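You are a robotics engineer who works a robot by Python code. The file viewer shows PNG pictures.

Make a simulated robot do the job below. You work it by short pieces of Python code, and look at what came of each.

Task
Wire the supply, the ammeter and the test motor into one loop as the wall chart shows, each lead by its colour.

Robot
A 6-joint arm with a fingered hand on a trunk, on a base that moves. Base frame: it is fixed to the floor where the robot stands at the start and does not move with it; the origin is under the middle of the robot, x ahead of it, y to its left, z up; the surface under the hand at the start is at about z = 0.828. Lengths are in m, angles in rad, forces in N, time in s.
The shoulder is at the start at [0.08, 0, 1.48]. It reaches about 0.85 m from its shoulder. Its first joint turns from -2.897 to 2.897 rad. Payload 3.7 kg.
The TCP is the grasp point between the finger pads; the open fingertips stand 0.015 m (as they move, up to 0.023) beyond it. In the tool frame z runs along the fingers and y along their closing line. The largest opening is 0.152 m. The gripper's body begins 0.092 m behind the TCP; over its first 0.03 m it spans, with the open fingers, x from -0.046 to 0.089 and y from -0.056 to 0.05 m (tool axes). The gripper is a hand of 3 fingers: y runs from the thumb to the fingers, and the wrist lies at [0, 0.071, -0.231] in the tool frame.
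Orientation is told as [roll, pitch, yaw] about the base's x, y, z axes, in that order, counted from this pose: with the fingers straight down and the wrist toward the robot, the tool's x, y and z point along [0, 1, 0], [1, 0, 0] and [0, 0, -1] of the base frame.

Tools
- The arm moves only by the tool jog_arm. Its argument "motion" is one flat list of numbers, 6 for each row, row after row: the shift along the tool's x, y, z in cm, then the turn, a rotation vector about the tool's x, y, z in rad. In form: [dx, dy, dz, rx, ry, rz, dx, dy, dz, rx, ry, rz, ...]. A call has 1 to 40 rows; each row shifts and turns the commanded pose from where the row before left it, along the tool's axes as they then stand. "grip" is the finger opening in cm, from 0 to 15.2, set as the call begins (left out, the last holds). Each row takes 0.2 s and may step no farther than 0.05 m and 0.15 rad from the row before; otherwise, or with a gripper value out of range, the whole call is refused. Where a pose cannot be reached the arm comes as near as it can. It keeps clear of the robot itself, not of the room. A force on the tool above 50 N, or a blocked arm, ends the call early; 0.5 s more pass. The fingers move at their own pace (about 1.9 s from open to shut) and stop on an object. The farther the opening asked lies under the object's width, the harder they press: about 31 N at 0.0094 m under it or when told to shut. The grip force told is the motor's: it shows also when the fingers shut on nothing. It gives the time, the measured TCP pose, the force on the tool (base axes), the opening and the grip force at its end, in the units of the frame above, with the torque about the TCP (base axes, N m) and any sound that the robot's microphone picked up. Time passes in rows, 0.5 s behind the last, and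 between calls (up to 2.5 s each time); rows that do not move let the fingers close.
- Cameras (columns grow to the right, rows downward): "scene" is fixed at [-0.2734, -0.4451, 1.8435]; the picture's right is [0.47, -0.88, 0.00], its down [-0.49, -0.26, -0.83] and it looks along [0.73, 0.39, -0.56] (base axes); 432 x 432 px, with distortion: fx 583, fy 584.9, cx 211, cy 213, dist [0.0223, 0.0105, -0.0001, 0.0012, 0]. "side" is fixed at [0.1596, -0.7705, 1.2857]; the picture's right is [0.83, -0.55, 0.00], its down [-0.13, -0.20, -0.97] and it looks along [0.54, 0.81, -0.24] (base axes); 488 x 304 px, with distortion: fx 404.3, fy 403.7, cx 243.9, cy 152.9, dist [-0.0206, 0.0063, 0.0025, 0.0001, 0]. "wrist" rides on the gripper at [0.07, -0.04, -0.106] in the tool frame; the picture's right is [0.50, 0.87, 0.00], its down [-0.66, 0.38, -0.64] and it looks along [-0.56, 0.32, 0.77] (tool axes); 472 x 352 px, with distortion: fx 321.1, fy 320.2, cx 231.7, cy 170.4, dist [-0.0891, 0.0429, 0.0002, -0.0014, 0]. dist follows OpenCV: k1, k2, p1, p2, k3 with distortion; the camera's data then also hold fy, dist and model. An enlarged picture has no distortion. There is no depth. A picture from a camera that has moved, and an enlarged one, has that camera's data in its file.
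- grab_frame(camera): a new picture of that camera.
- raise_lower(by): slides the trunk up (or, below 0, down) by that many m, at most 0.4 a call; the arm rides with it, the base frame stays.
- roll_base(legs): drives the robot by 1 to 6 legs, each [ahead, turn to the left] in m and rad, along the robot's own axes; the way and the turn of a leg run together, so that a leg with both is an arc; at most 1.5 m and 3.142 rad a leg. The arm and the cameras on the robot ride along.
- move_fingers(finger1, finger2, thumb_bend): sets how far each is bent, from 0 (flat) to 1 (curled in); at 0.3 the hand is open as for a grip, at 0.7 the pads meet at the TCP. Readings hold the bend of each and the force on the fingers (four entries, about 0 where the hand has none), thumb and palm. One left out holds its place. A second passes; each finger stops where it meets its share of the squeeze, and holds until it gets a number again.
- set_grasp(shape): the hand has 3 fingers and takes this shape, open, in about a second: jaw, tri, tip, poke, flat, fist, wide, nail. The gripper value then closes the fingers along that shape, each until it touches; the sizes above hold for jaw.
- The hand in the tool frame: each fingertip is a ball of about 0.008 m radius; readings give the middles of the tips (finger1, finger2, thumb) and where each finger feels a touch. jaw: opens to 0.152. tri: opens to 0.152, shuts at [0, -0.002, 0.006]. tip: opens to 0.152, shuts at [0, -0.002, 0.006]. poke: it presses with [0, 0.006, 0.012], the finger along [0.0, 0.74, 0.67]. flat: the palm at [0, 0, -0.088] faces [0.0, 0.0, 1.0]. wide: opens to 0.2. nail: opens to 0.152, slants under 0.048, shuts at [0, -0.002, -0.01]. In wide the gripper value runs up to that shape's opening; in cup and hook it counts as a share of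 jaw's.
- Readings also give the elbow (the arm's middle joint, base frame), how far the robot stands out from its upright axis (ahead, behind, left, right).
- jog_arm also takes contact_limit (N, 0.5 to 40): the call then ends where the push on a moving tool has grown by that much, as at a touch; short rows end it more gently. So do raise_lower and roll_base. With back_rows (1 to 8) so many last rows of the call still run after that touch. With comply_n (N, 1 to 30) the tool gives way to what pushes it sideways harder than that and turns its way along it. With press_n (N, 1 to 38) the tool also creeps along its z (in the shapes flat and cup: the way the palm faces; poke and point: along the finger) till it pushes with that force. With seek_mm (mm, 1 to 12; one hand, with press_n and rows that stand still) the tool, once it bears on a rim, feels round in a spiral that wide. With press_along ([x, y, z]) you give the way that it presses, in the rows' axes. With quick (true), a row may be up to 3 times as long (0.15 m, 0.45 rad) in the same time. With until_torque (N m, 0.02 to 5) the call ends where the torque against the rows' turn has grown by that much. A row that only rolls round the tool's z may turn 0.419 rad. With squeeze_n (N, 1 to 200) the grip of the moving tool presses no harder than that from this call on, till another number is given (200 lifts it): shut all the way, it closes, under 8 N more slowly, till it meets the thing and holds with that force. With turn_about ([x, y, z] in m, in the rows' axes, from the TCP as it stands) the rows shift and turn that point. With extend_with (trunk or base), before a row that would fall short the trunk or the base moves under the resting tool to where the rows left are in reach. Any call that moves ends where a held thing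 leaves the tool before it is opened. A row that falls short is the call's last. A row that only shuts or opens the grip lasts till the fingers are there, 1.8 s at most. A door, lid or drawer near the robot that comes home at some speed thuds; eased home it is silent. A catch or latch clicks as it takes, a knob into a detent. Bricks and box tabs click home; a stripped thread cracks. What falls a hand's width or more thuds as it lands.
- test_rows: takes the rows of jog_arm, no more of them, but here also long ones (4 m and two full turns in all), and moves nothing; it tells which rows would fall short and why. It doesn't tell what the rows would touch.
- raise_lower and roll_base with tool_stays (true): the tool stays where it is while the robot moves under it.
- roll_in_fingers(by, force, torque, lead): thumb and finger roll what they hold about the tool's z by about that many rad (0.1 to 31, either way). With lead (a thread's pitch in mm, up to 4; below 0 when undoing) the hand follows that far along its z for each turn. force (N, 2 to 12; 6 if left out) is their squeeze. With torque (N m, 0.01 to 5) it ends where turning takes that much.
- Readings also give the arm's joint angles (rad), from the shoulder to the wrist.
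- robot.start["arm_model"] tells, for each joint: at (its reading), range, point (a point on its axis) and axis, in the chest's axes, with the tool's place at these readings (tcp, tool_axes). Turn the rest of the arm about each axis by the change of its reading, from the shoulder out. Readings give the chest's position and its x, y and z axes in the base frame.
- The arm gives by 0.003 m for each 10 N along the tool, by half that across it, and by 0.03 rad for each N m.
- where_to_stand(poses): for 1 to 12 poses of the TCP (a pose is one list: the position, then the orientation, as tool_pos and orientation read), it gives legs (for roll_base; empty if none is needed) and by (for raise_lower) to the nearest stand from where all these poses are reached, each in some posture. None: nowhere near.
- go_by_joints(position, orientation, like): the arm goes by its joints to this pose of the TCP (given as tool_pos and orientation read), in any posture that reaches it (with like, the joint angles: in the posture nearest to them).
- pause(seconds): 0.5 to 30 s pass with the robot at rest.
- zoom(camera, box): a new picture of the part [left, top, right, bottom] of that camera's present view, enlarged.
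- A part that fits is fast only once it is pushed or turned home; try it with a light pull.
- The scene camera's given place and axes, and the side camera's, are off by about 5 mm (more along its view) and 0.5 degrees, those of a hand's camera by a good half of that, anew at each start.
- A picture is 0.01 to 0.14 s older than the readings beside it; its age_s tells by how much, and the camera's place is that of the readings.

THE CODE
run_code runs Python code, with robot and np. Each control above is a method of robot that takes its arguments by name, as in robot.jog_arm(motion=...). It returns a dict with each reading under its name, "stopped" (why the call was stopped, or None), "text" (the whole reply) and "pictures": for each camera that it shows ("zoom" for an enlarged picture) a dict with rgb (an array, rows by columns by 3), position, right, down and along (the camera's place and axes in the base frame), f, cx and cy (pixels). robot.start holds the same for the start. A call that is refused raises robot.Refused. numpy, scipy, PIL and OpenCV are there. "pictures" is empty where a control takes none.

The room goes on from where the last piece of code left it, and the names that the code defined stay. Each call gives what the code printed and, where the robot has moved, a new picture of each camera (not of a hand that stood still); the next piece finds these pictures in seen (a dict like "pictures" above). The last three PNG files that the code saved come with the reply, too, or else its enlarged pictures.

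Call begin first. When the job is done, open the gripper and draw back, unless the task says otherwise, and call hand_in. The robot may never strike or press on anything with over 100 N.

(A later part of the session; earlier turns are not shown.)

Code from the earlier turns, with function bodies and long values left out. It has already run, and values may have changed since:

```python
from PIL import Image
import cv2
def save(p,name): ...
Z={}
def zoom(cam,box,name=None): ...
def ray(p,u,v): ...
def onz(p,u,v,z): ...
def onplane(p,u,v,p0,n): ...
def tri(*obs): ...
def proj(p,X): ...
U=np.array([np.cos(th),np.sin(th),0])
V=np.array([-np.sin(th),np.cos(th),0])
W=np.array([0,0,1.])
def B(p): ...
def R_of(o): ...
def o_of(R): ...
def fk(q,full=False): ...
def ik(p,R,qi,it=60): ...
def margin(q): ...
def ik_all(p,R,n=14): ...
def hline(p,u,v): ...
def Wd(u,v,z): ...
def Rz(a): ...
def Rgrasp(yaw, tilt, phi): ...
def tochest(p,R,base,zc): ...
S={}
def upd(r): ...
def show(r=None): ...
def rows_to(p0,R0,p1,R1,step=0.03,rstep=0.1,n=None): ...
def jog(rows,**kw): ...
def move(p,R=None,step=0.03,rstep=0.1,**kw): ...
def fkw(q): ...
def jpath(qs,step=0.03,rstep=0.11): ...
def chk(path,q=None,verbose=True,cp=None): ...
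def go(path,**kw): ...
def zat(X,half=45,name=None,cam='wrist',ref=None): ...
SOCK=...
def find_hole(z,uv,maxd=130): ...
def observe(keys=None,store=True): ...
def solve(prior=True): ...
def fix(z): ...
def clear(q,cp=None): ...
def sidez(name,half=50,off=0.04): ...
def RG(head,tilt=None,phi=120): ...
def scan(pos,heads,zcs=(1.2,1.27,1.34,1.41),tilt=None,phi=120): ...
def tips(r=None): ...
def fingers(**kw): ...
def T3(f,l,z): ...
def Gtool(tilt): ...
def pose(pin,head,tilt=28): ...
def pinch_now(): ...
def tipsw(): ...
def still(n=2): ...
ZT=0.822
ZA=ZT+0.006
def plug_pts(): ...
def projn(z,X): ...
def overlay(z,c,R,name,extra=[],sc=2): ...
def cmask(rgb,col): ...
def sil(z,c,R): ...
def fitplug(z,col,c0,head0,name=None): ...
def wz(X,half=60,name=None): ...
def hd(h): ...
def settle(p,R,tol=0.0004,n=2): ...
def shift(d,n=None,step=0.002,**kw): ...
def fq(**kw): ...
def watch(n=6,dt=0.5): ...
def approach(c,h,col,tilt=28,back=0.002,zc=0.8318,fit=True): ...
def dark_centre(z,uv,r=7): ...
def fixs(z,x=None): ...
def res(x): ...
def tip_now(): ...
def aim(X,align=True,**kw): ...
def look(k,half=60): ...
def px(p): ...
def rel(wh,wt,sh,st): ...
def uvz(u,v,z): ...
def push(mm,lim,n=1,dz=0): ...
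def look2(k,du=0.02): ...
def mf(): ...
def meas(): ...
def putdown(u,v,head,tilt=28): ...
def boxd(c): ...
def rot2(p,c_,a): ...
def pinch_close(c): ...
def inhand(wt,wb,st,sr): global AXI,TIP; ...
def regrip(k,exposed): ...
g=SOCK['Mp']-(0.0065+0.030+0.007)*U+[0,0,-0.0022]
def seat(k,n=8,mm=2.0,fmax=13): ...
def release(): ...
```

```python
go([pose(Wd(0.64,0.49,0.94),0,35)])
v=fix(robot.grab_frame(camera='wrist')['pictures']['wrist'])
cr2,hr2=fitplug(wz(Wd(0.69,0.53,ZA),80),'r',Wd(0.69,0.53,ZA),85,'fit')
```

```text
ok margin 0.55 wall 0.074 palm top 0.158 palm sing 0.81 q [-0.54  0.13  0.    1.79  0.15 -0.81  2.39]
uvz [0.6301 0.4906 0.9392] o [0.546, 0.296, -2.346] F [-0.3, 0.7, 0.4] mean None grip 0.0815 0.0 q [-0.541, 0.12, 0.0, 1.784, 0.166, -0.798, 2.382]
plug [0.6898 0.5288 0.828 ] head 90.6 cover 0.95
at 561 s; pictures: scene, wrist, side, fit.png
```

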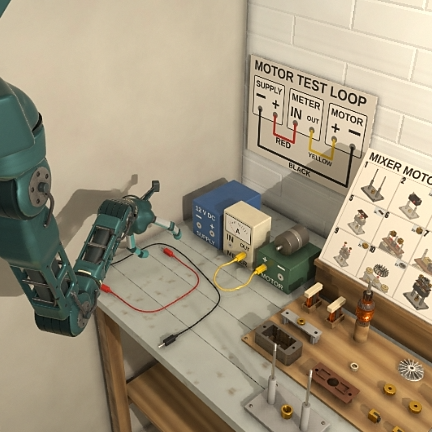

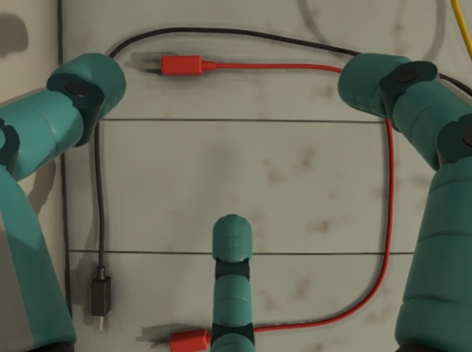

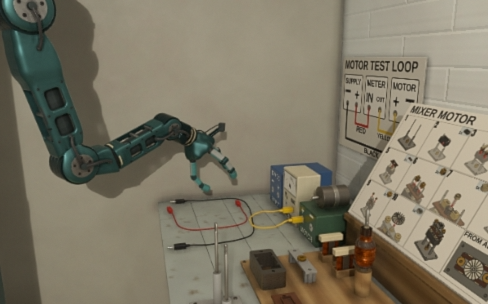

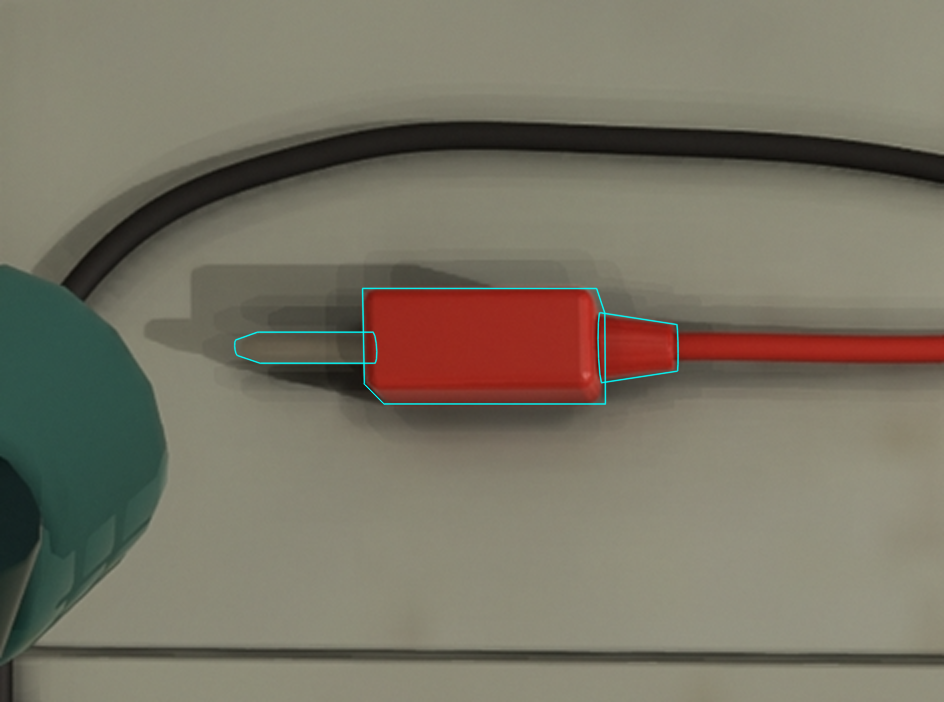

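```python
def closed_tips():
    robot.move_fingers(finger1=0.6,thumb_bend=0.6,finger2=0.845); fingers(finger1=0.695,thumb_bend=0.695)
def wpic(): return robot.grab_frame(camera='wrist')['pictures']['wrist']['rgb']
def sweep(pts,z=0.8338):
    path=[pose(Wd(u,v,z),h_) for u,v,h_ in pts]
    ok,_=chk([pose(Wd(*pts[0][:2],0.875),pts[0][2])]+path)
    assert ok
    go([pose(Wd(*pts[0][:2],0.875),pts[0][2])])
    r=move(*path[0],step=0.003,contact_limit=2.5); print(tipsw()); ims=[wpic()]
    for p,R in path[1:]:
        r=move(p,R,step=0.003,rstep=0.05,contact_limit=3); ims.append(wpic())
        if r['stopped'] and 'held' not in r['stopped']: break
    ims=ims[-3:]; Image.fromarray(np.hstack(ims)).save('seq.png')
def lift(dz=0.055,du=0,dv=0):
    p=S['p']+Wd(du,dv,dz)
    for i in range(3):
        r=move(p,step=0.005)
        if not r['stopped']: break
closed_tips()
sweep([(0.7085,0.4945,0),(0.68,0.495,-5),(0.65,0.497,-15),(0.625,0.497,-20)])
lift(0.06,0.002,-0.003)
robot.move_fingers(finger1=0.5,thumb_bend=0.5,finger2=0.5)
go([pose(Wd(0.63,0.49,0.93),10,32)])
```

```text
{'finger1': 0.695, 'thumb_bend': 0.695} bend [0.68, 0.84, 0.69] tips(f,l,z) [[5.3, 9.0, 6.9], [12.4, 0.1, -16.1], [4.6, -8.9, 6.5]] ff [0.0, 0.0, 0.0, 0.0, 0.0, 0.1] gf 0.0
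IK fails at [0.6156 0.5004 0.835 ] [-0.6998  0.2147  0.      1.3435 -0.5003 -0.6284  3.002 ]
Traceback (most recent call last):
  File "code77", line 21, in <module>
    sweep([(0.7085,0.4945,0),(0.68,0.495,-5),(0.65,0.497,-15),(0.625,0.497,-20)])
    ~~~~~^^^^^^^^^^^^^^^^^^^^^^^^^^^^^^^^^^^^^^^^^^^^^^^^^^^^^^^^^^^^^^^^^^^^^^^^
  File "code77", line 8, in sweep
    assert ok
           ^^
AssertionError
at 563 s; pictures: scene, wrist, side
```

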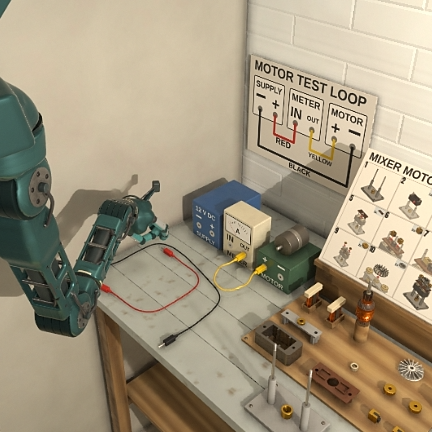

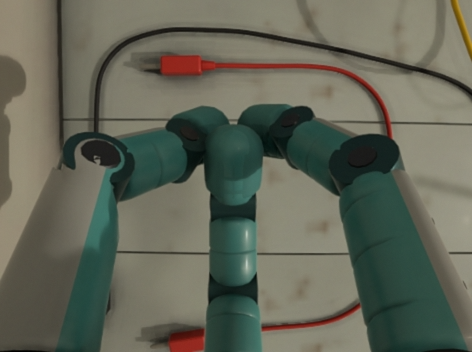

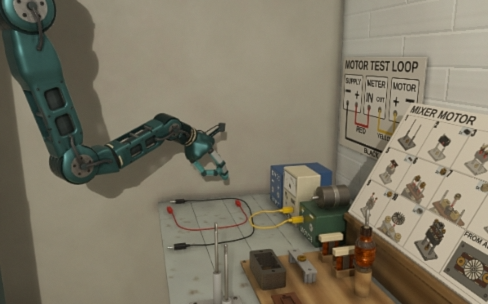

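```python
sweep([(0.7085,0.4945,0),(0.68,0.495,0),(0.655,0.497,-4),(0.635,0.497,-8)])
lift(0.06,0.002,-0.003)
robot.move_fingers(finger1=0.5,thumb_bend=0.5,finger2=0.5)
go([pose(Wd(0.63,0.49,0.93),10,32)])
```

```text
ok margin 0.30 wall 0.058 palm top 0.061 palm sing 0.51 q [-0.6   0.18  0.    1.38 -0.05 -0.55  2.7 ]
ok margin 0.66 wall 0.069 palm top 0.102 palm sing 0.67 q [-0.44  0.36  0.    1.28  0.37 -0.67  2.2 ]
uvz [0.6985 0.495  0.875 ] o [0.426, 0.236, -2.389] F [-0.2, 0.1, -0.5] mean None grip 0.0032 0.2 q [-0.442, 0.363, 0.0, 1.269, 0.37, -0.668, 2.211]
[[0.7057 0.4849 0.8323]
 [0.7012 0.4938 0.8559]
 [0.7048 0.5028 0.8323]]
ok margin 0.49 wall 0.067 palm top 0.129 palm sing 0.80 q [-0.46  0.11  0.    1.8   0.44 -0.93  2.11]
uvz [0.6206 0.4874 0.9307] o [0.496, 0.266, -2.189] F [0.3, -0.2, -0.4] mean None grip 0.0648 0.1 q [-0.454, 0.119, 0.0, 1.796, 0.449, -0.932, 2.107]
at 580 s; pictures: scene, wrist, side, seq.png
```

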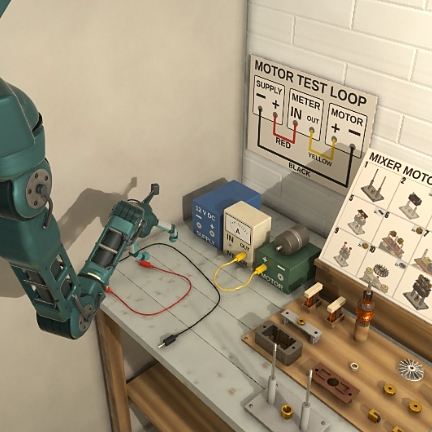

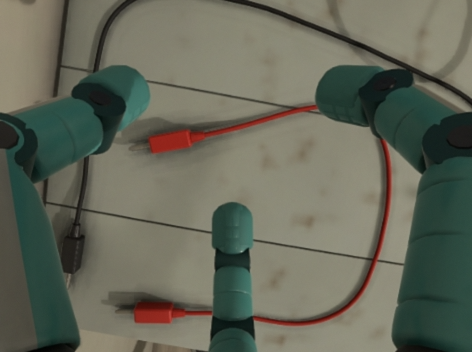

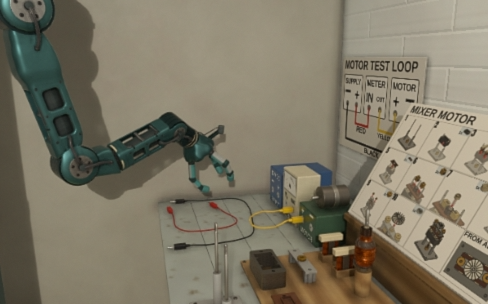

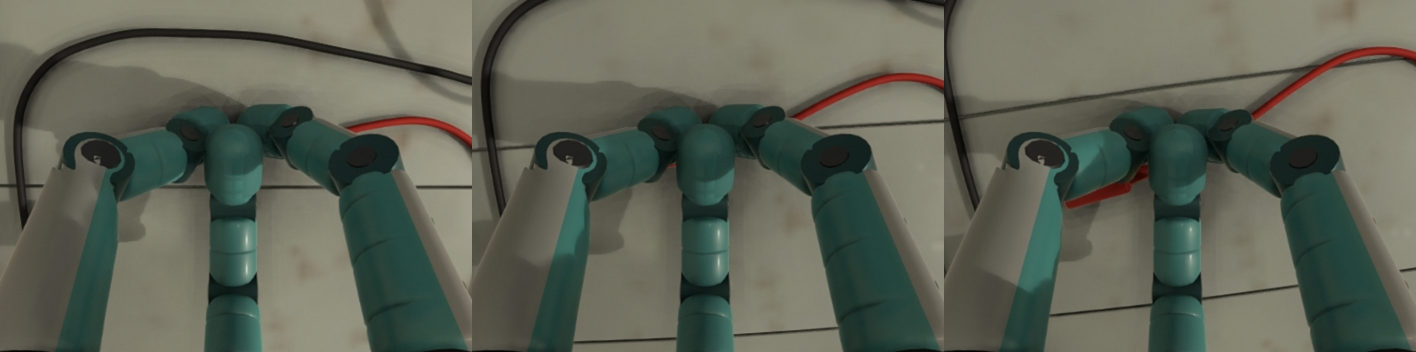

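```python
v=fix(seen['wrist'])
for uv in [(170,141),(204,136),(260,121),(315,107),(385,140),(388,190),(375,270),(340,312),(290,323),(155,313),(330,33),(400,62)]: print(uv,B(onz(v,*uv,ZT+0.003)))
def topmap(z,name,u0=0.40,u1=0.82,v0=0.14,v1=0.66,res=0.0006,zz=None,base=None):
    us=np.arange(u1,u0,-res); vs=np.arange(v1,v0,-res); UU,VV=np.meshgrid(us,vs,indexing='ij')
    X=UU[...,None]*U+VV[...,None]*V+(zz or ZT+0.003)*W; d=X-z['position']; w=d@z['along']; x=(d@z['right'])/w; y=(d@z['down'])/w
    if 'dist' in z:
        k1,k2,p1,p2,k3=z['dist']; r2=x*x+y*y; c_=1+k1*r2+k2*r2*r2; x,y=x*c_+2*p1*x*y+p2*(r2+2*x*x),y*c_+p1*(r2+2*y*y)+2*p2*x*y
    im=cv2.remap(z['rgb'],(z['cx']+z['f']*x).astype(np.float32),(z['cy']+z.get('fy',z['f'])*y).astype(np.float32),cv2.INTER_CUBIC)
    for a in np.arange(np.ceil(u0*20)/20,u1,0.05):
        yy=int((u1-a)/res); im[yy:yy+1,::4]=(0,255,255); cv2.putText(im,'%.2f'%a,(2,yy-2),0,0.4,(255,255,255),1)
    for a in np.arange(np.ceil(v0*20)/20,v1,0.05):
        xx=int((v1-a)/res); im[::4,xx:xx+1]=(0,255,255); cv2.putText(im,'%.2f'%a,(xx+2,12),0,0.4,(255,255,255),1)
    Image.fromarray(im).save(name+'.png')
def survey(u=0.60,v_=0.42,z=1.02):
    robot.move_fingers(finger1=0.2,thumb_bend=0.2,finger2=0.2) if S['p'][2]>0.95 else None
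    go([pose(Wd(u,v_,z),0,40)]); robot.move_fingers(finger1=0.1,thumb_bend=0.1,finger2=0.1); upd(robot.pause(seconds=0.5))
    Z['sv']=fix(robot.grab_frame(camera='wrist')['pictures']['wrist']); topmap(Z['sv'],'map')
survey()
```

```text
(170, 141) [0.6117 0.5335 0.825 ]
(204, 136) [0.6199 0.5093 0.825 ]
(260, 121) [0.6383 0.4707 0.825 ]
(315, 107) [0.656  0.4326 0.825 ]
(385, 140) [0.6424 0.3743 0.825 ]
(388, 190) [0.6052 0.3623 0.825 ]
(375, 270) [0.5393 0.3556 0.825 ]
(340, 312) [0.4984 0.375  0.825 ]
(290, 323) [0.4819 0.4139 0.825 ]
(155, 313) [0.4712 0.5243 0.825 ]
(330, 33) [0.7104 0.4328 0.825 ]
(400, 62) [0.7009 0.3766 0.825 ]
ok margin 0.32 wall 0.099 palm top 0.169 palm sing 0.95 q [-0.42 -0.04  0.    2.24  0.24 -1.05  2.29]
uvz [0.5891 0.4211 1.019 ] o [0.622, 0.328, -2.335] F [-0.2, 0.3, 0.1] mean None grip 0.0648 0.1 q [-0.422, -0.033, 0.0, 2.244, 0.234, -1.052, 2.299]
at 583 s; pictures: scene, wrist, side, map.png
```

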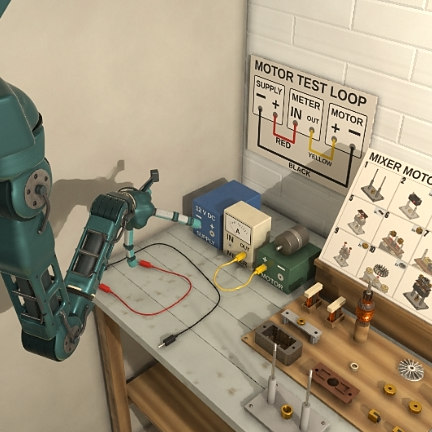

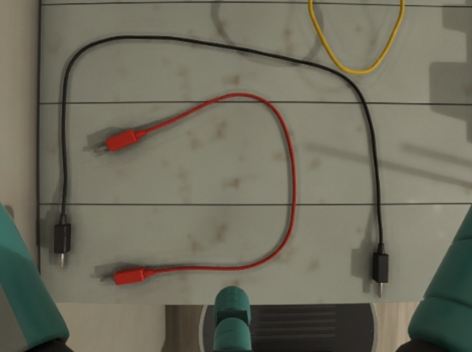

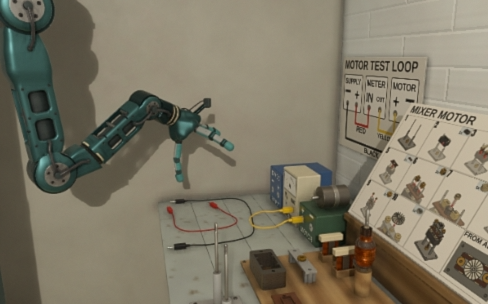

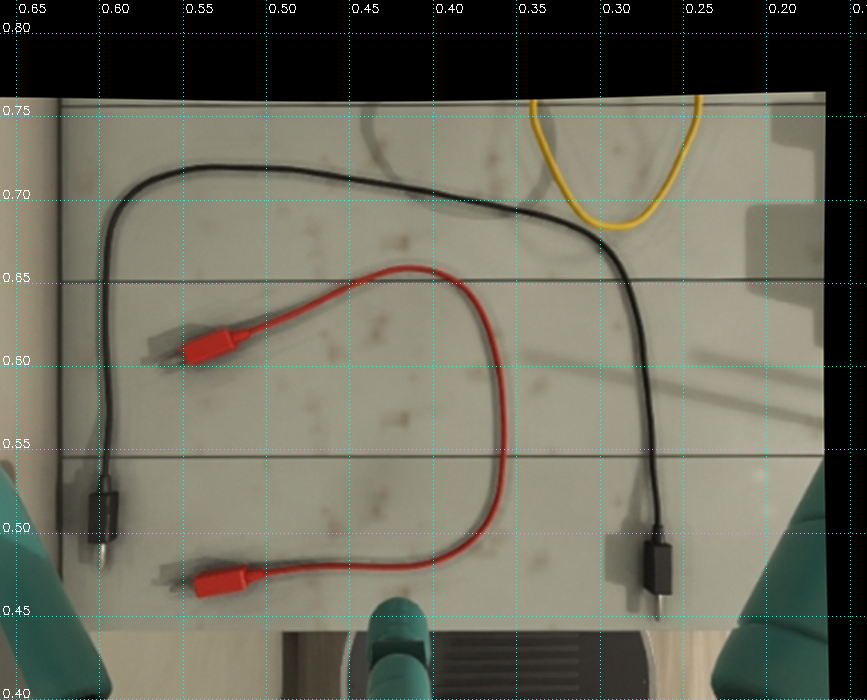

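```python
closed_tips()
sweep([(0.680,0.415,0),(0.64,0.412,0),(0.60,0.408,0),(0.565,0.402,0)],z=0.8333)
lift(0.06,0.004,0)
survey()
```

```text
{'finger1': 0.695, 'thumb_bend': 0.695} bend [0.69, 0.83, 0.69] tips(f,l,z) [[4.6, 9.1, 7.0], [12.1, 0.5, -15.0], [5.0, -8.7, 6.4]] ff [0.0, 0.0, 0.1, 0.0, 0.1, 0.1] gf 0.1
ok margin 0.40 wall 0.094 cam-box top 0.060 palm sing 0.68 q [-0.35 -0.15  0.    1.76  0.49 -0.69  2.05]
ok margin 0.40 wall 0.103 cam-box top 0.102 palm sing 0.82 q [-0.27  0.19  0.    1.54  0.52 -0.82  2.03]
uvz [0.6718 0.4141 0.8782] o [0.434, 0.236, -2.379] F [0.6, 0.0, 0.0] mean None grip 0.0031 0.1 q [-0.272, 0.187, 0.0, 1.534, 0.517, -0.819, 2.028]
[[0.6773 0.4077 0.8305]
 [0.6732 0.4162 0.8528]
 [0.6769 0.4246 0.8297]]
ok margin 0.32 wall 0.144 palm top 0.138 palm sing 0.91 q [-0.42 -0.03  0.    2.25  0.24 -1.05  2.29]
uvz [0.5897 0.4197 1.0188] o [0.625, 0.323, -2.329] F [-0.6, -0.8, 1.1] mean None grip 0.003 0.1 q [-0.419, -0.033, 0.0, 2.244, 0.239, -1.056, 2.292]
at 606 s; pictures: scene, wrist, side, seq.png, map.png
```

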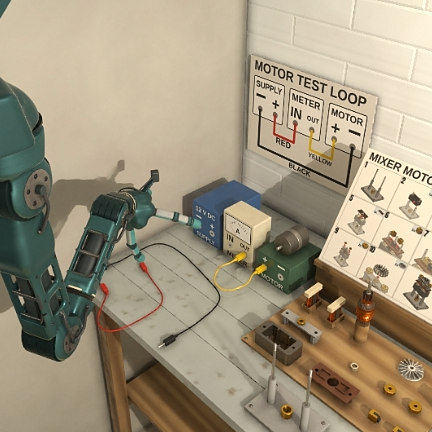

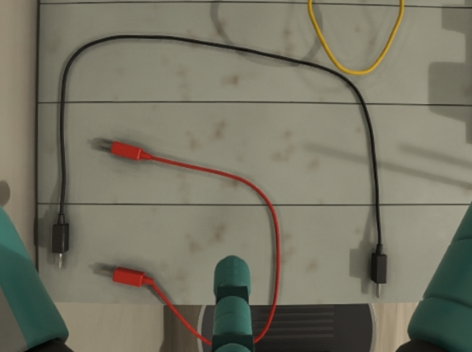

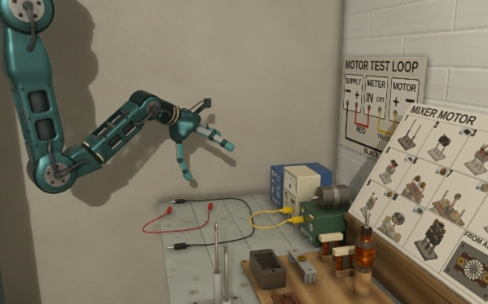

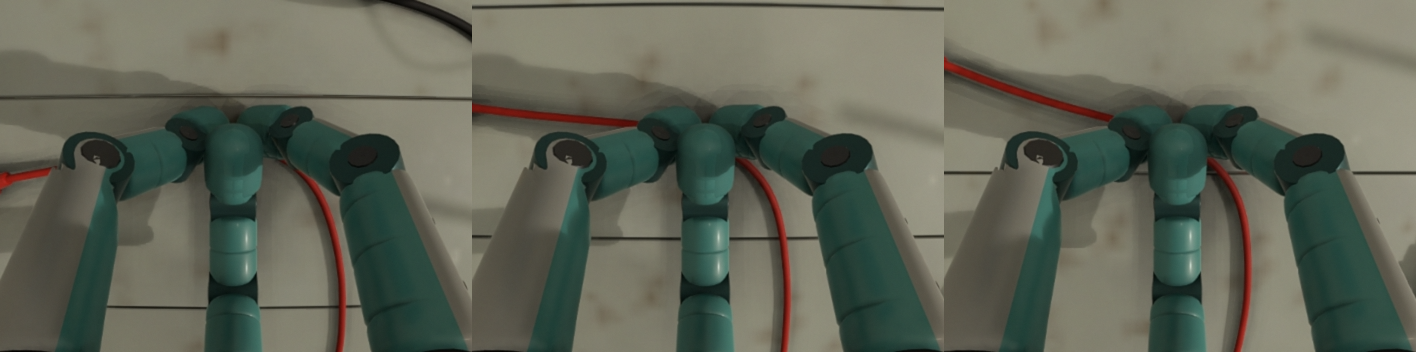

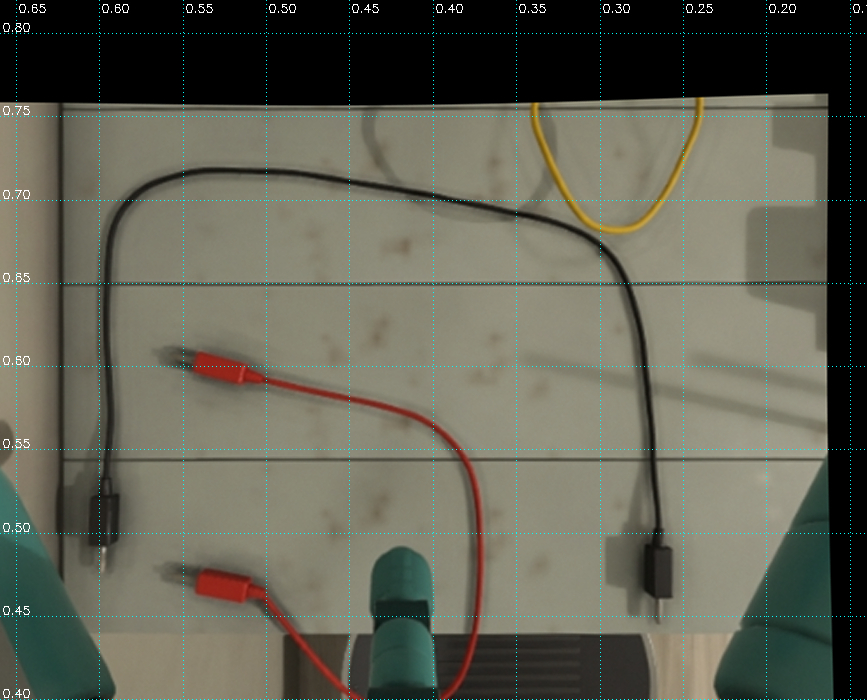

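```python
c=Wd(0.598,0.527,ZA); h=77
for dz in [-0.03,0,0.03,0.05]:
    cp=S['cp']+[0,0,dz]
    print(dz,end=' '); chk([pose(c+[0,0,0.06]-0.025*hd(h),h),pose(c+[0,0,0.003],h),pose(c+[0,0,0.05],h),pose(Wd(0.79,0.398,0.87),0)],cp=cp)
```

```text
-0.03 ok margin 0.10 wall 0.019 cam-box top 0.058 palm sing 0.79 q [-0.17  0.53  0.    1.09  0.66 -0.79  1.84]
0 ok margin 0.16 wall 0.019 cam-box top 0.058 palm sing 0.69 q [-0.17  0.55  0.    0.95  0.75 -0.69  1.72]
0.03 ok margin 0.23 wall 0.019 cam-box top 0.058 palm sing 0.59 q [-0.17  0.59  0.    0.75  0.9  -0.59  1.53]
0.05 IK fails at [0.5957 0.5172 0.8322] [-0.2489  0.595   0.      0.5366  0.964  -1.5158  0.5803]
at 606 s; pictures: none, as the robot has not moved
```

```python
robot.move_fingers(finger1=0.56,thumb_bend=0.56,finger2=0.6); upd(robot.pause(seconds=0.5))
go([pose(Wd(0.59,0.47,0.93),45)])
c,h=approach(c,h,'r',zc=0.8315,back=0.003)
pinch_close(c); sidez('t1',45,0.02)
```

```text
ok margin 0.35 wall 0.122 cam top 0.157 palm sing 1.08 q [-0.19  0.18  0.    1.76  0.97 -1.55  1.52]
uvz [0.5836 0.4635 0.9324] o [0.434, 0.235, -1.592] F [0.5, 0.3, 0.1] mean None grip 0.0459 0.0 q [-0.187, 0.175, 0.0, 1.761, 0.967, -1.555, 1.511]
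ok margin 0.17 wall 0.086 cam top 0.115 palm sing 1.60 q [-0.2   0.46  0.    1.17  1.01 -1.84  0.97]
uvz [0.5883 0.4939 0.8899] o [0.432, 0.236, -1.037] F [0.4, -0.5, 0.0] mean None grip 0.0459 0.0 q [-0.199, 0.449, 0.0, 1.183, 1.016, -1.843, 0.972]
plug [0.6015 0.5263 0.828 ] head 75.0 cover 0.97
ok margin 0.25 wall 0.066 cam top 0.074 palm sing 1.67 q [-0.24  0.51  0.    0.92  0.99 -1.67  0.84]
uvz [0.5986 0.5139 0.8473] o [0.43, 0.24, -1.069] F [0.9, -0.3, -0.6] mean None grip 0.0322 0.1 q [-0.239, 0.525, 0.0, 0.885, 0.991, -1.67, 0.824]
pinch [0.6004 0.5227 0.8331] want [0.6007 0.5234 0.8315]
{'finger1': 0.64, 'thumb_bend': 0.64} bend [0.64, 0.84, 0.64] tips(f,l,z) [[10.1, 17.7, 6.2], [13.7, -0.1, -16.3], [9.5, -16.9, 6.3]] ff [0.0, 0.0, 0.1, 0.0, 0.1, 0.0] gf 0.0
[[0.6181 0.5199 0.8335]
 [0.599  0.5174 0.855 ]
 [0.5846 0.5286 0.8332]] [0.6005 0.5229 0.833 ]
{'finger1': 0.625, 'thumb_bend': 0.655} bend [0.62, 0.84, 0.65] tips(f,l,z) [[11.0, 20.7, 6.0], [13.7, -0.1, -16.3], [9.4, -15.5, 5.8]] ff [0.1, 0.0, 0.0, 0.0, 0.1, 0.0] gf 0.0
{'thumb_bend': 0.675} bend [0.62, 0.84, 0.67] tips(f,l,z) [[11.0, 20.7, 6.0], [13.7, -0.1, -16.3], [6.9, -11.8, 5.8]] ff [0.0, 0.1, 0.0, 0.0, 0.1, 0.0] gf 0.1
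{'finger1': 0.72} bend [0.68, 0.84, 0.66] tips(f,l,z) [[4.6, 9.8, 6.7], [13.7, -0.1, -16.3], [7.8, -13.6, 5.8]] ff [11.1, 0.0, 0.0, 0.0, 9.2, 0.0] gf 10.3
621.5 [0.67, 0.84, 0.66] [[7.1, 11.6, 8.5], [13.7, -0.1, -16.3], [7.8, -13.6, 5.8]] [12.2, 0.0, 0.0, 0.1, 10.6, 0.0] 11.4 [-0.54, -0.34, 2.47]
622.0 [0.67, 0.84, 0.66] [[7.1, 11.6, 8.5], [13.7, -0.1, -16.3], [7.8, -13.6, 5.8]] [12.3, 0.1, 0.0, 0.1, 10.4, 0.1] 11.3 [-0.06, -0.62, 3.1]
624.4 [0.66, 0.84, 0.66] [[6.2, 11.2, 8.5], [13.7, -0.1, -16.3], [7.9, -12.7, 5.6]] [9.7, 0.0, 0.0, 0.1, 9.6, 0.0] 9.6 [0.36, 0.24, -0.02]
624.9 [0.66, 0.84, 0.66] [[6.2, 11.2, 8.5], [13.7, -0.1, -16.3], [7.9, -12.7, 5.6]] [9.7, 0.1, 0.1, 0.1, 9.6, 0.0] 9.9 [-0.23, 0.09, -0.24]
at 625 s; pictures: scene, wrist, side, fit.png, seq.png, t1.png
```

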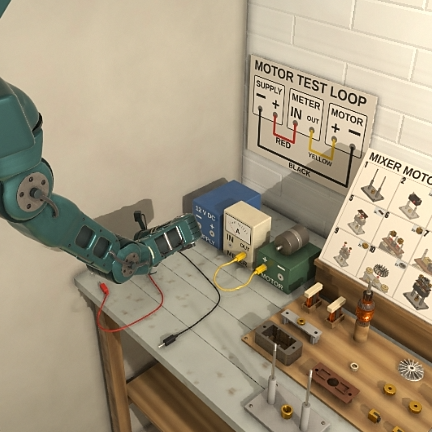

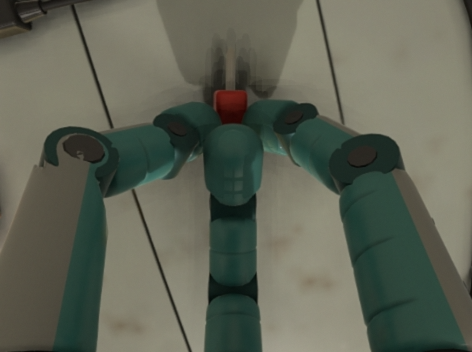

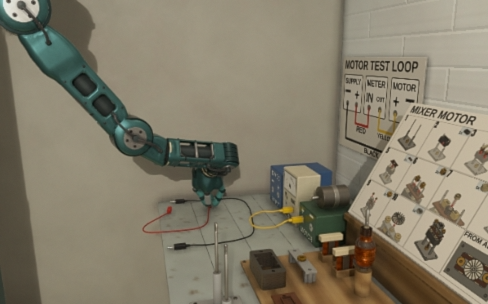

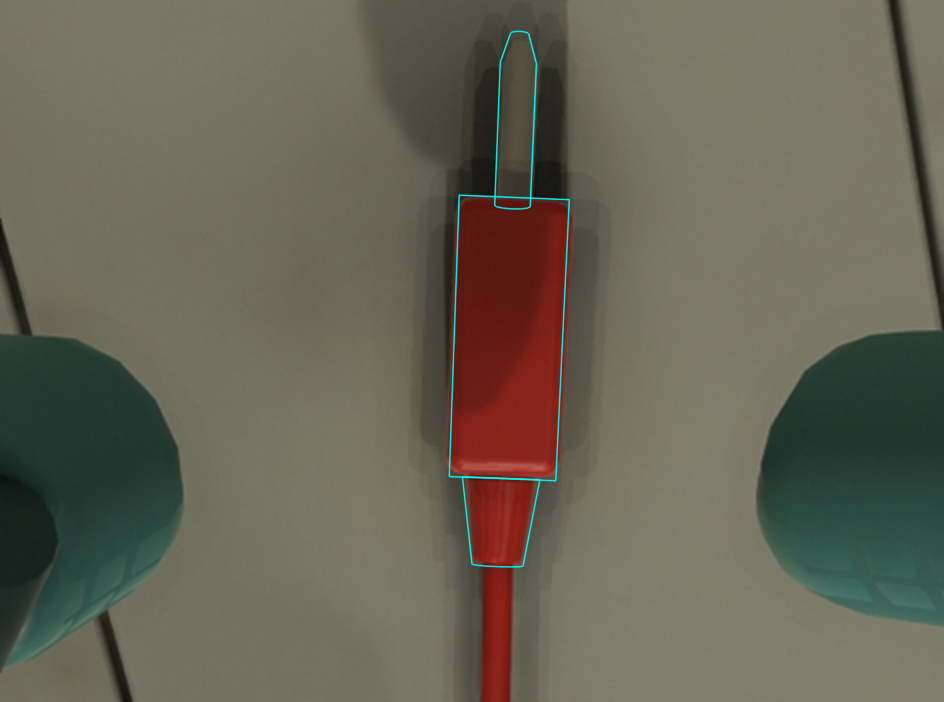

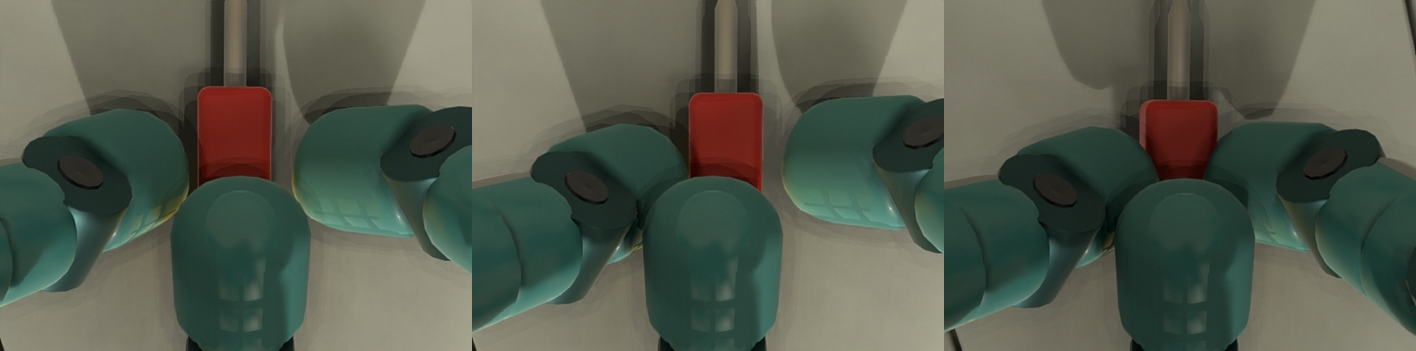

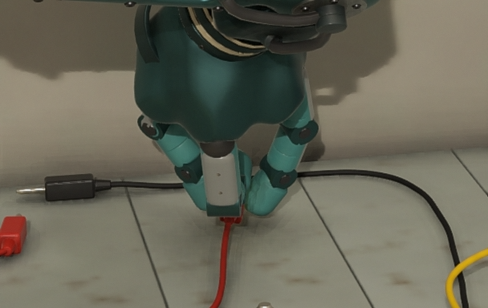

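```python
go([pose(Wd(0.63,0.52,0.86),60),pose(Wd(0.69,0.48,0.87),30),pose(Wd(0.738,0.3984,0.8715),0)],step=0.008,rstep=0.04); watch(1)
meas()
```

```text
ok margin 0.40 wall 0.050 cam-box top 0.074 palm sing 0.78 q [-0.2   0.35  0.    1.28  0.63 -0.78  1.88]
uvz [0.7261 0.3984 0.8726] o [0.439, 0.236, -2.379] F [-1.2, 0.0, -0.4] mean None grip 0.0095 10.1 q [-0.199, 0.349, 0.0, 1.281, 0.634, -0.778, 1.869]
633.5 [0.66, 0.84, 0.66] [[6.2, 11.2, 8.5], [13.7, -0.1, -16.3], [7.6, -11.8, 5.4]] [9.5, 0.0, 0.0, 0.0, 9.6, 0.1] 9.4 [0.38, -0.03, -0.28]
at 634 s; pictures: scene, wrist, side, mw.png, ms.png
```

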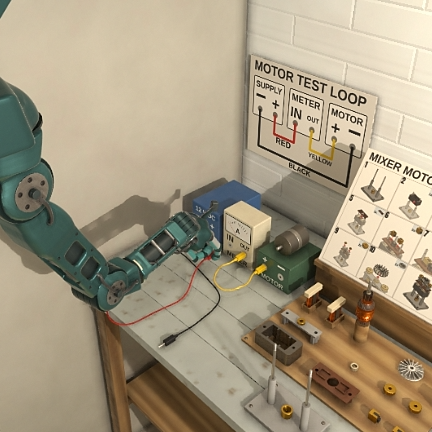

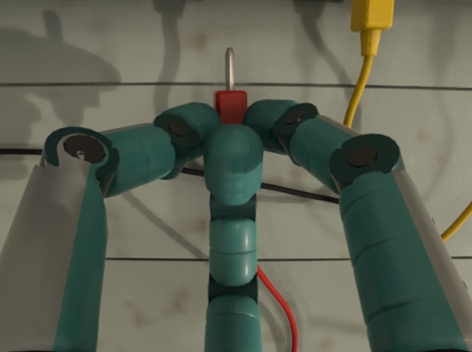

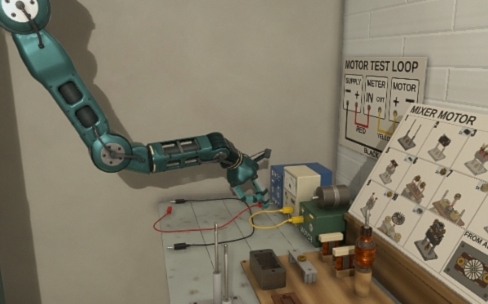

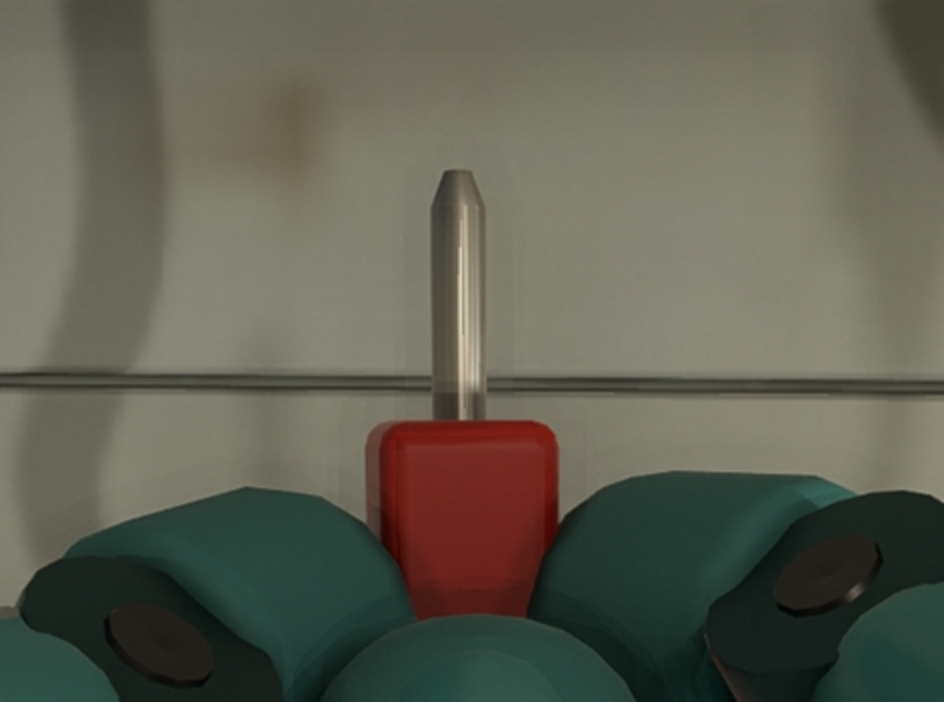

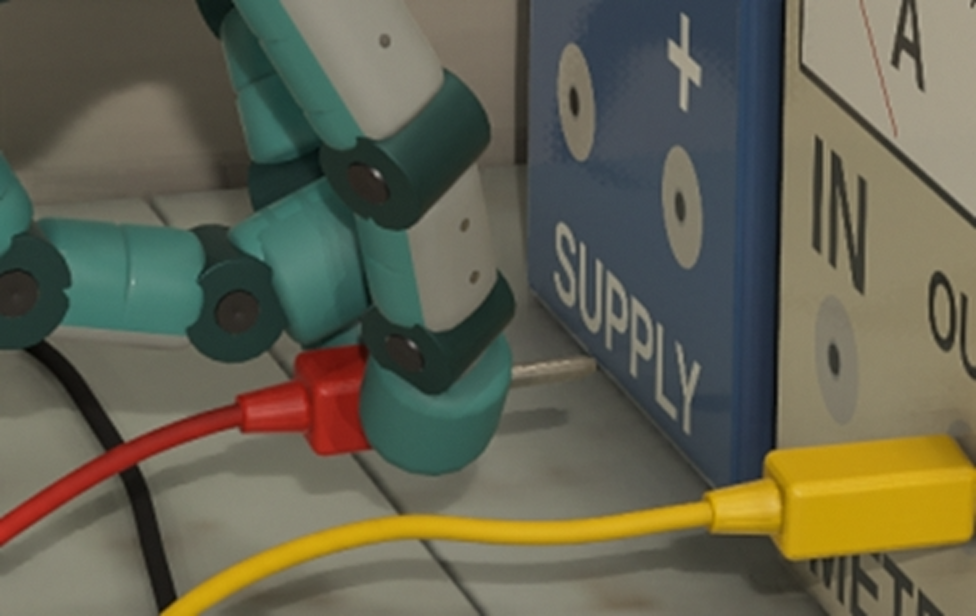

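```python
inhand((458,170),(459,420),(599,366),(241,413))
aim(SOCK['mi']-0.006*U,step=0.003,rstep=0.01,contact_limit=3); show(); print(B(tip_now()))
look('mi')
```

```text
tip [0.77   0.4004 0.8669] [0.0003 0.0003] pin len 0.0175 total 0.0568 yaw 0.4 pitch 2.4 pinch [0.736  0.3988 0.8715]
uvz [0.7601 0.3949 0.8723] o [0.394, 0.218, -2.4] F [-0.7, 0.0, 0.2] mean None grip 0.0095 10.1 q [-0.176, 0.487, 0.0, 1.077, 0.668, -0.771, 1.838]
[0.8033 0.3965 0.8643]
at 636 s; pictures: scene, wrist, side, lw.png, ls.png
```

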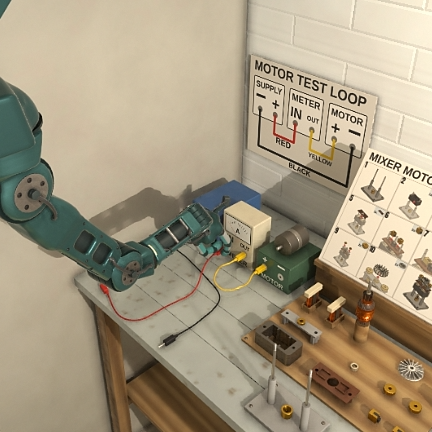

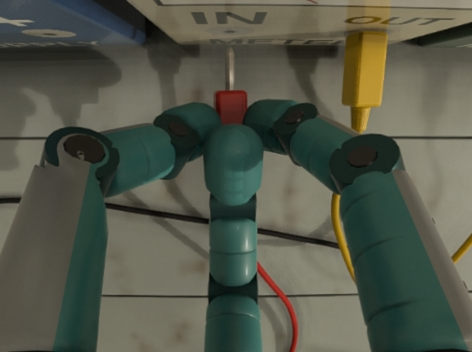

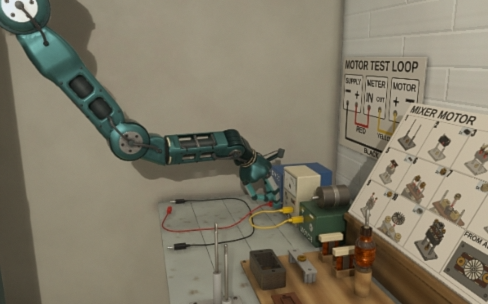

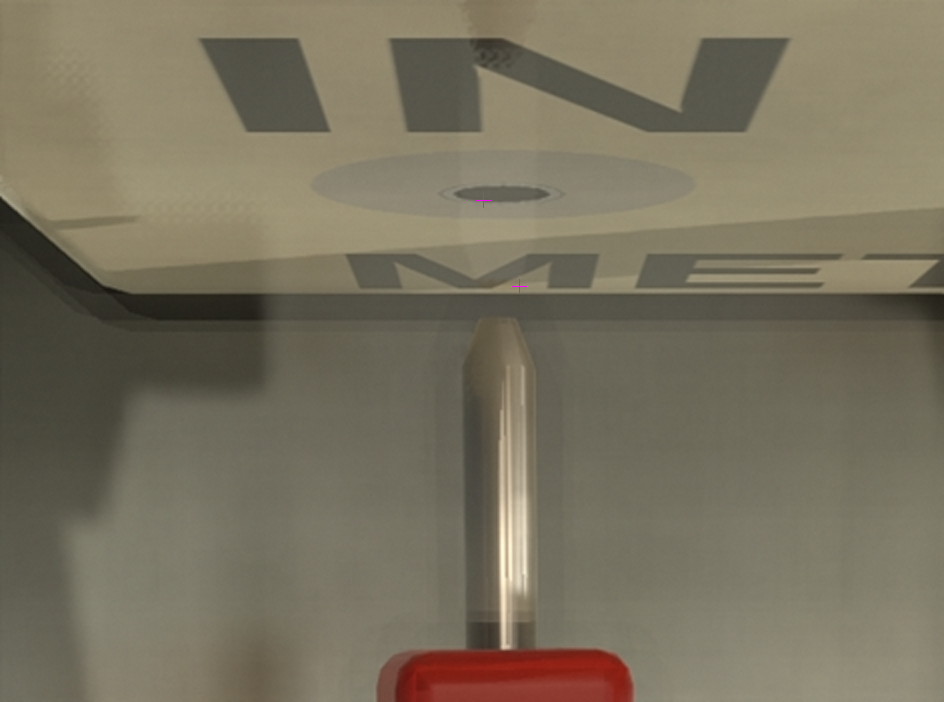

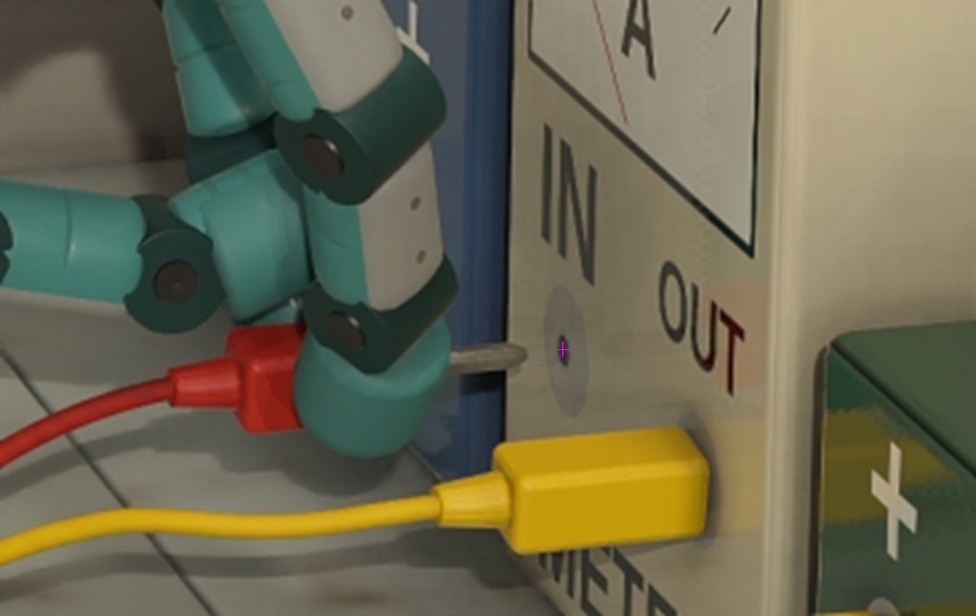

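```python
def stage1(k,d,depth=13):
    d=B(d)*1000
    shift(uvz(2,d[1],d[2]),step=0.001); print(B(tip_now()))
    r=shift(uvz(d[0]-2+depth,0,0),step=0.0007,contact_limit=6); F=mf(); print(B(tip_now()))
    look2(k,0.012)
stage1('mi',rel((501,194),(496,319),(563,350),(527,354)))
```

```text
hole [0.8074 0.3975 0.8659] [0.0002 0.0002] tip [0.8014 0.3978 0.8656] [0. 0.] to go (mm) [ 5.92 -0.22  0.24]
[0.8044 0.3978 0.8647]
pinch [0.7872 0.3944 0.8717] F [-2.7 -1.2  0.3] ff [13.1, 0.0, 0.1, 0.0, 11.5, 0.1] [[6.7, 10.6, 8.2], [7.9, -11.6, 6.0]]
[0.8204 0.3961 0.8653]
at 644 s; pictures: scene, wrist, side, lw.png, ls.png
```

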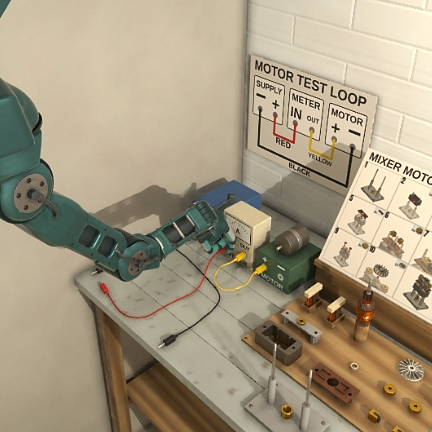

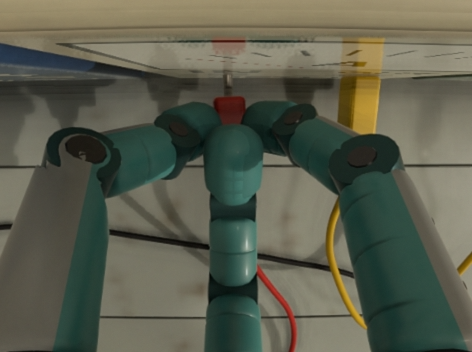

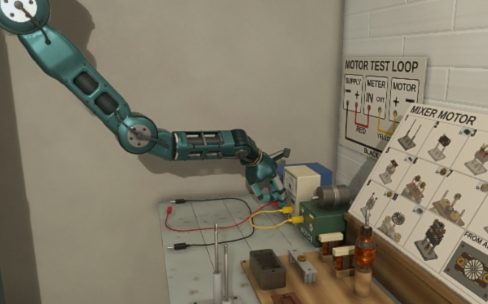

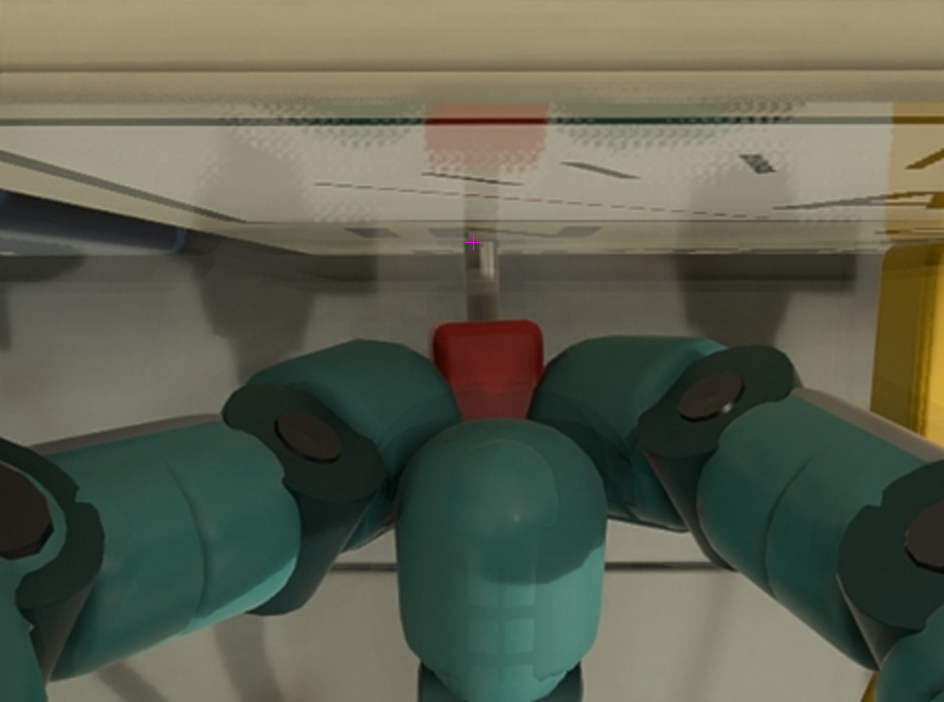

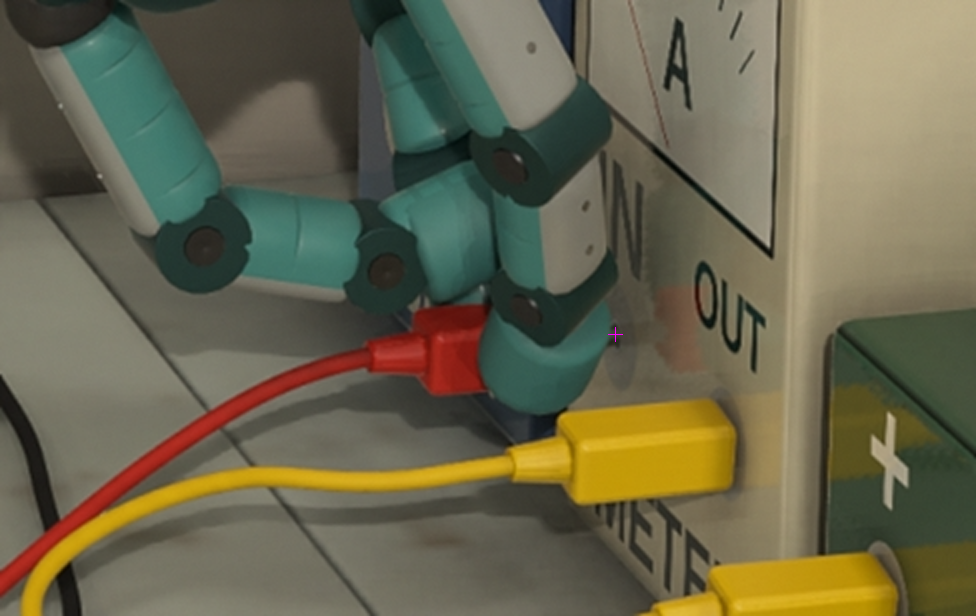

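```python
def regrip(k,exposed):
    r=shift(uvz(-1.5,0,0),step=0.0008)
    fingers(finger1=0.645); fingers(thumb_bend=0.645)
    r=shift(uvz(-8,0,0),step=0.001)
    fingers(finger1=0.635,thumb_bend=0.635)
    g=SOCK[k]-(exposed+0.030+0.007)*U+[0,0,-0.0020]
    for tgt in [g+[0,0,0.005],g,g]:
        r=move(*pose(tgt,0),step=0.002,rstep=0.02,contact_limit=3)
    print(B(pinch_now()),B(g))
    fingers(finger1=0.665,thumb_bend=0.665)
    look2(k,0.03)
regrip('mi',0.0095)
```

```text
{'finger1': 0.645} bend [0.64, 0.84, 0.66] tips(f,l,z) [[9.3, 15.4, 7.8], [13.7, -0.1, -16.3], [7.0, -11.3, 5.7]] ff [0.5, 0.1, 0.1, 0.1, 1.5, 0.0] gf 1.2
{'thumb_bend': 0.645} bend [0.64, 0.84, 0.64] tips(f,l,z) [[9.2, 16.3, 7.1], [13.7, -0.1, -16.3], [9.1, -16.6, 5.7]] ff [0.1, 0.0, 0.0, 0.1, 0.1, 0.1] gf 0.1
{'finger1': 0.635, 'thumb_bend': 0.635} bend [0.63, 0.84, 0.63] tips(f,l,z) [[11.0, 19.6, 5.0], [13.7, -0.1, -16.3], [10.9, -18.1, 6.1]] ff [0.1, 0.0, 0.1, 0.1, 0.0, 0.1] gf 0.0
[0.7615 0.3988 0.8636] [0.7608 0.3984 0.8638]
{'finger1': 0.665, 'thumb_bend': 0.665} bend [0.66, 0.84, 0.66] tips(f,l,z) [[8.8, 13.5, 6.6], [13.7, -0.1, -16.3], [7.9, -14.4, 6.4]] ff [0.0, 0.0, 0.1, 0.0, 0.0, 0.0] gf 0.1
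at 655 s; pictures: scene, wrist, side, lw.png, ls.png
```

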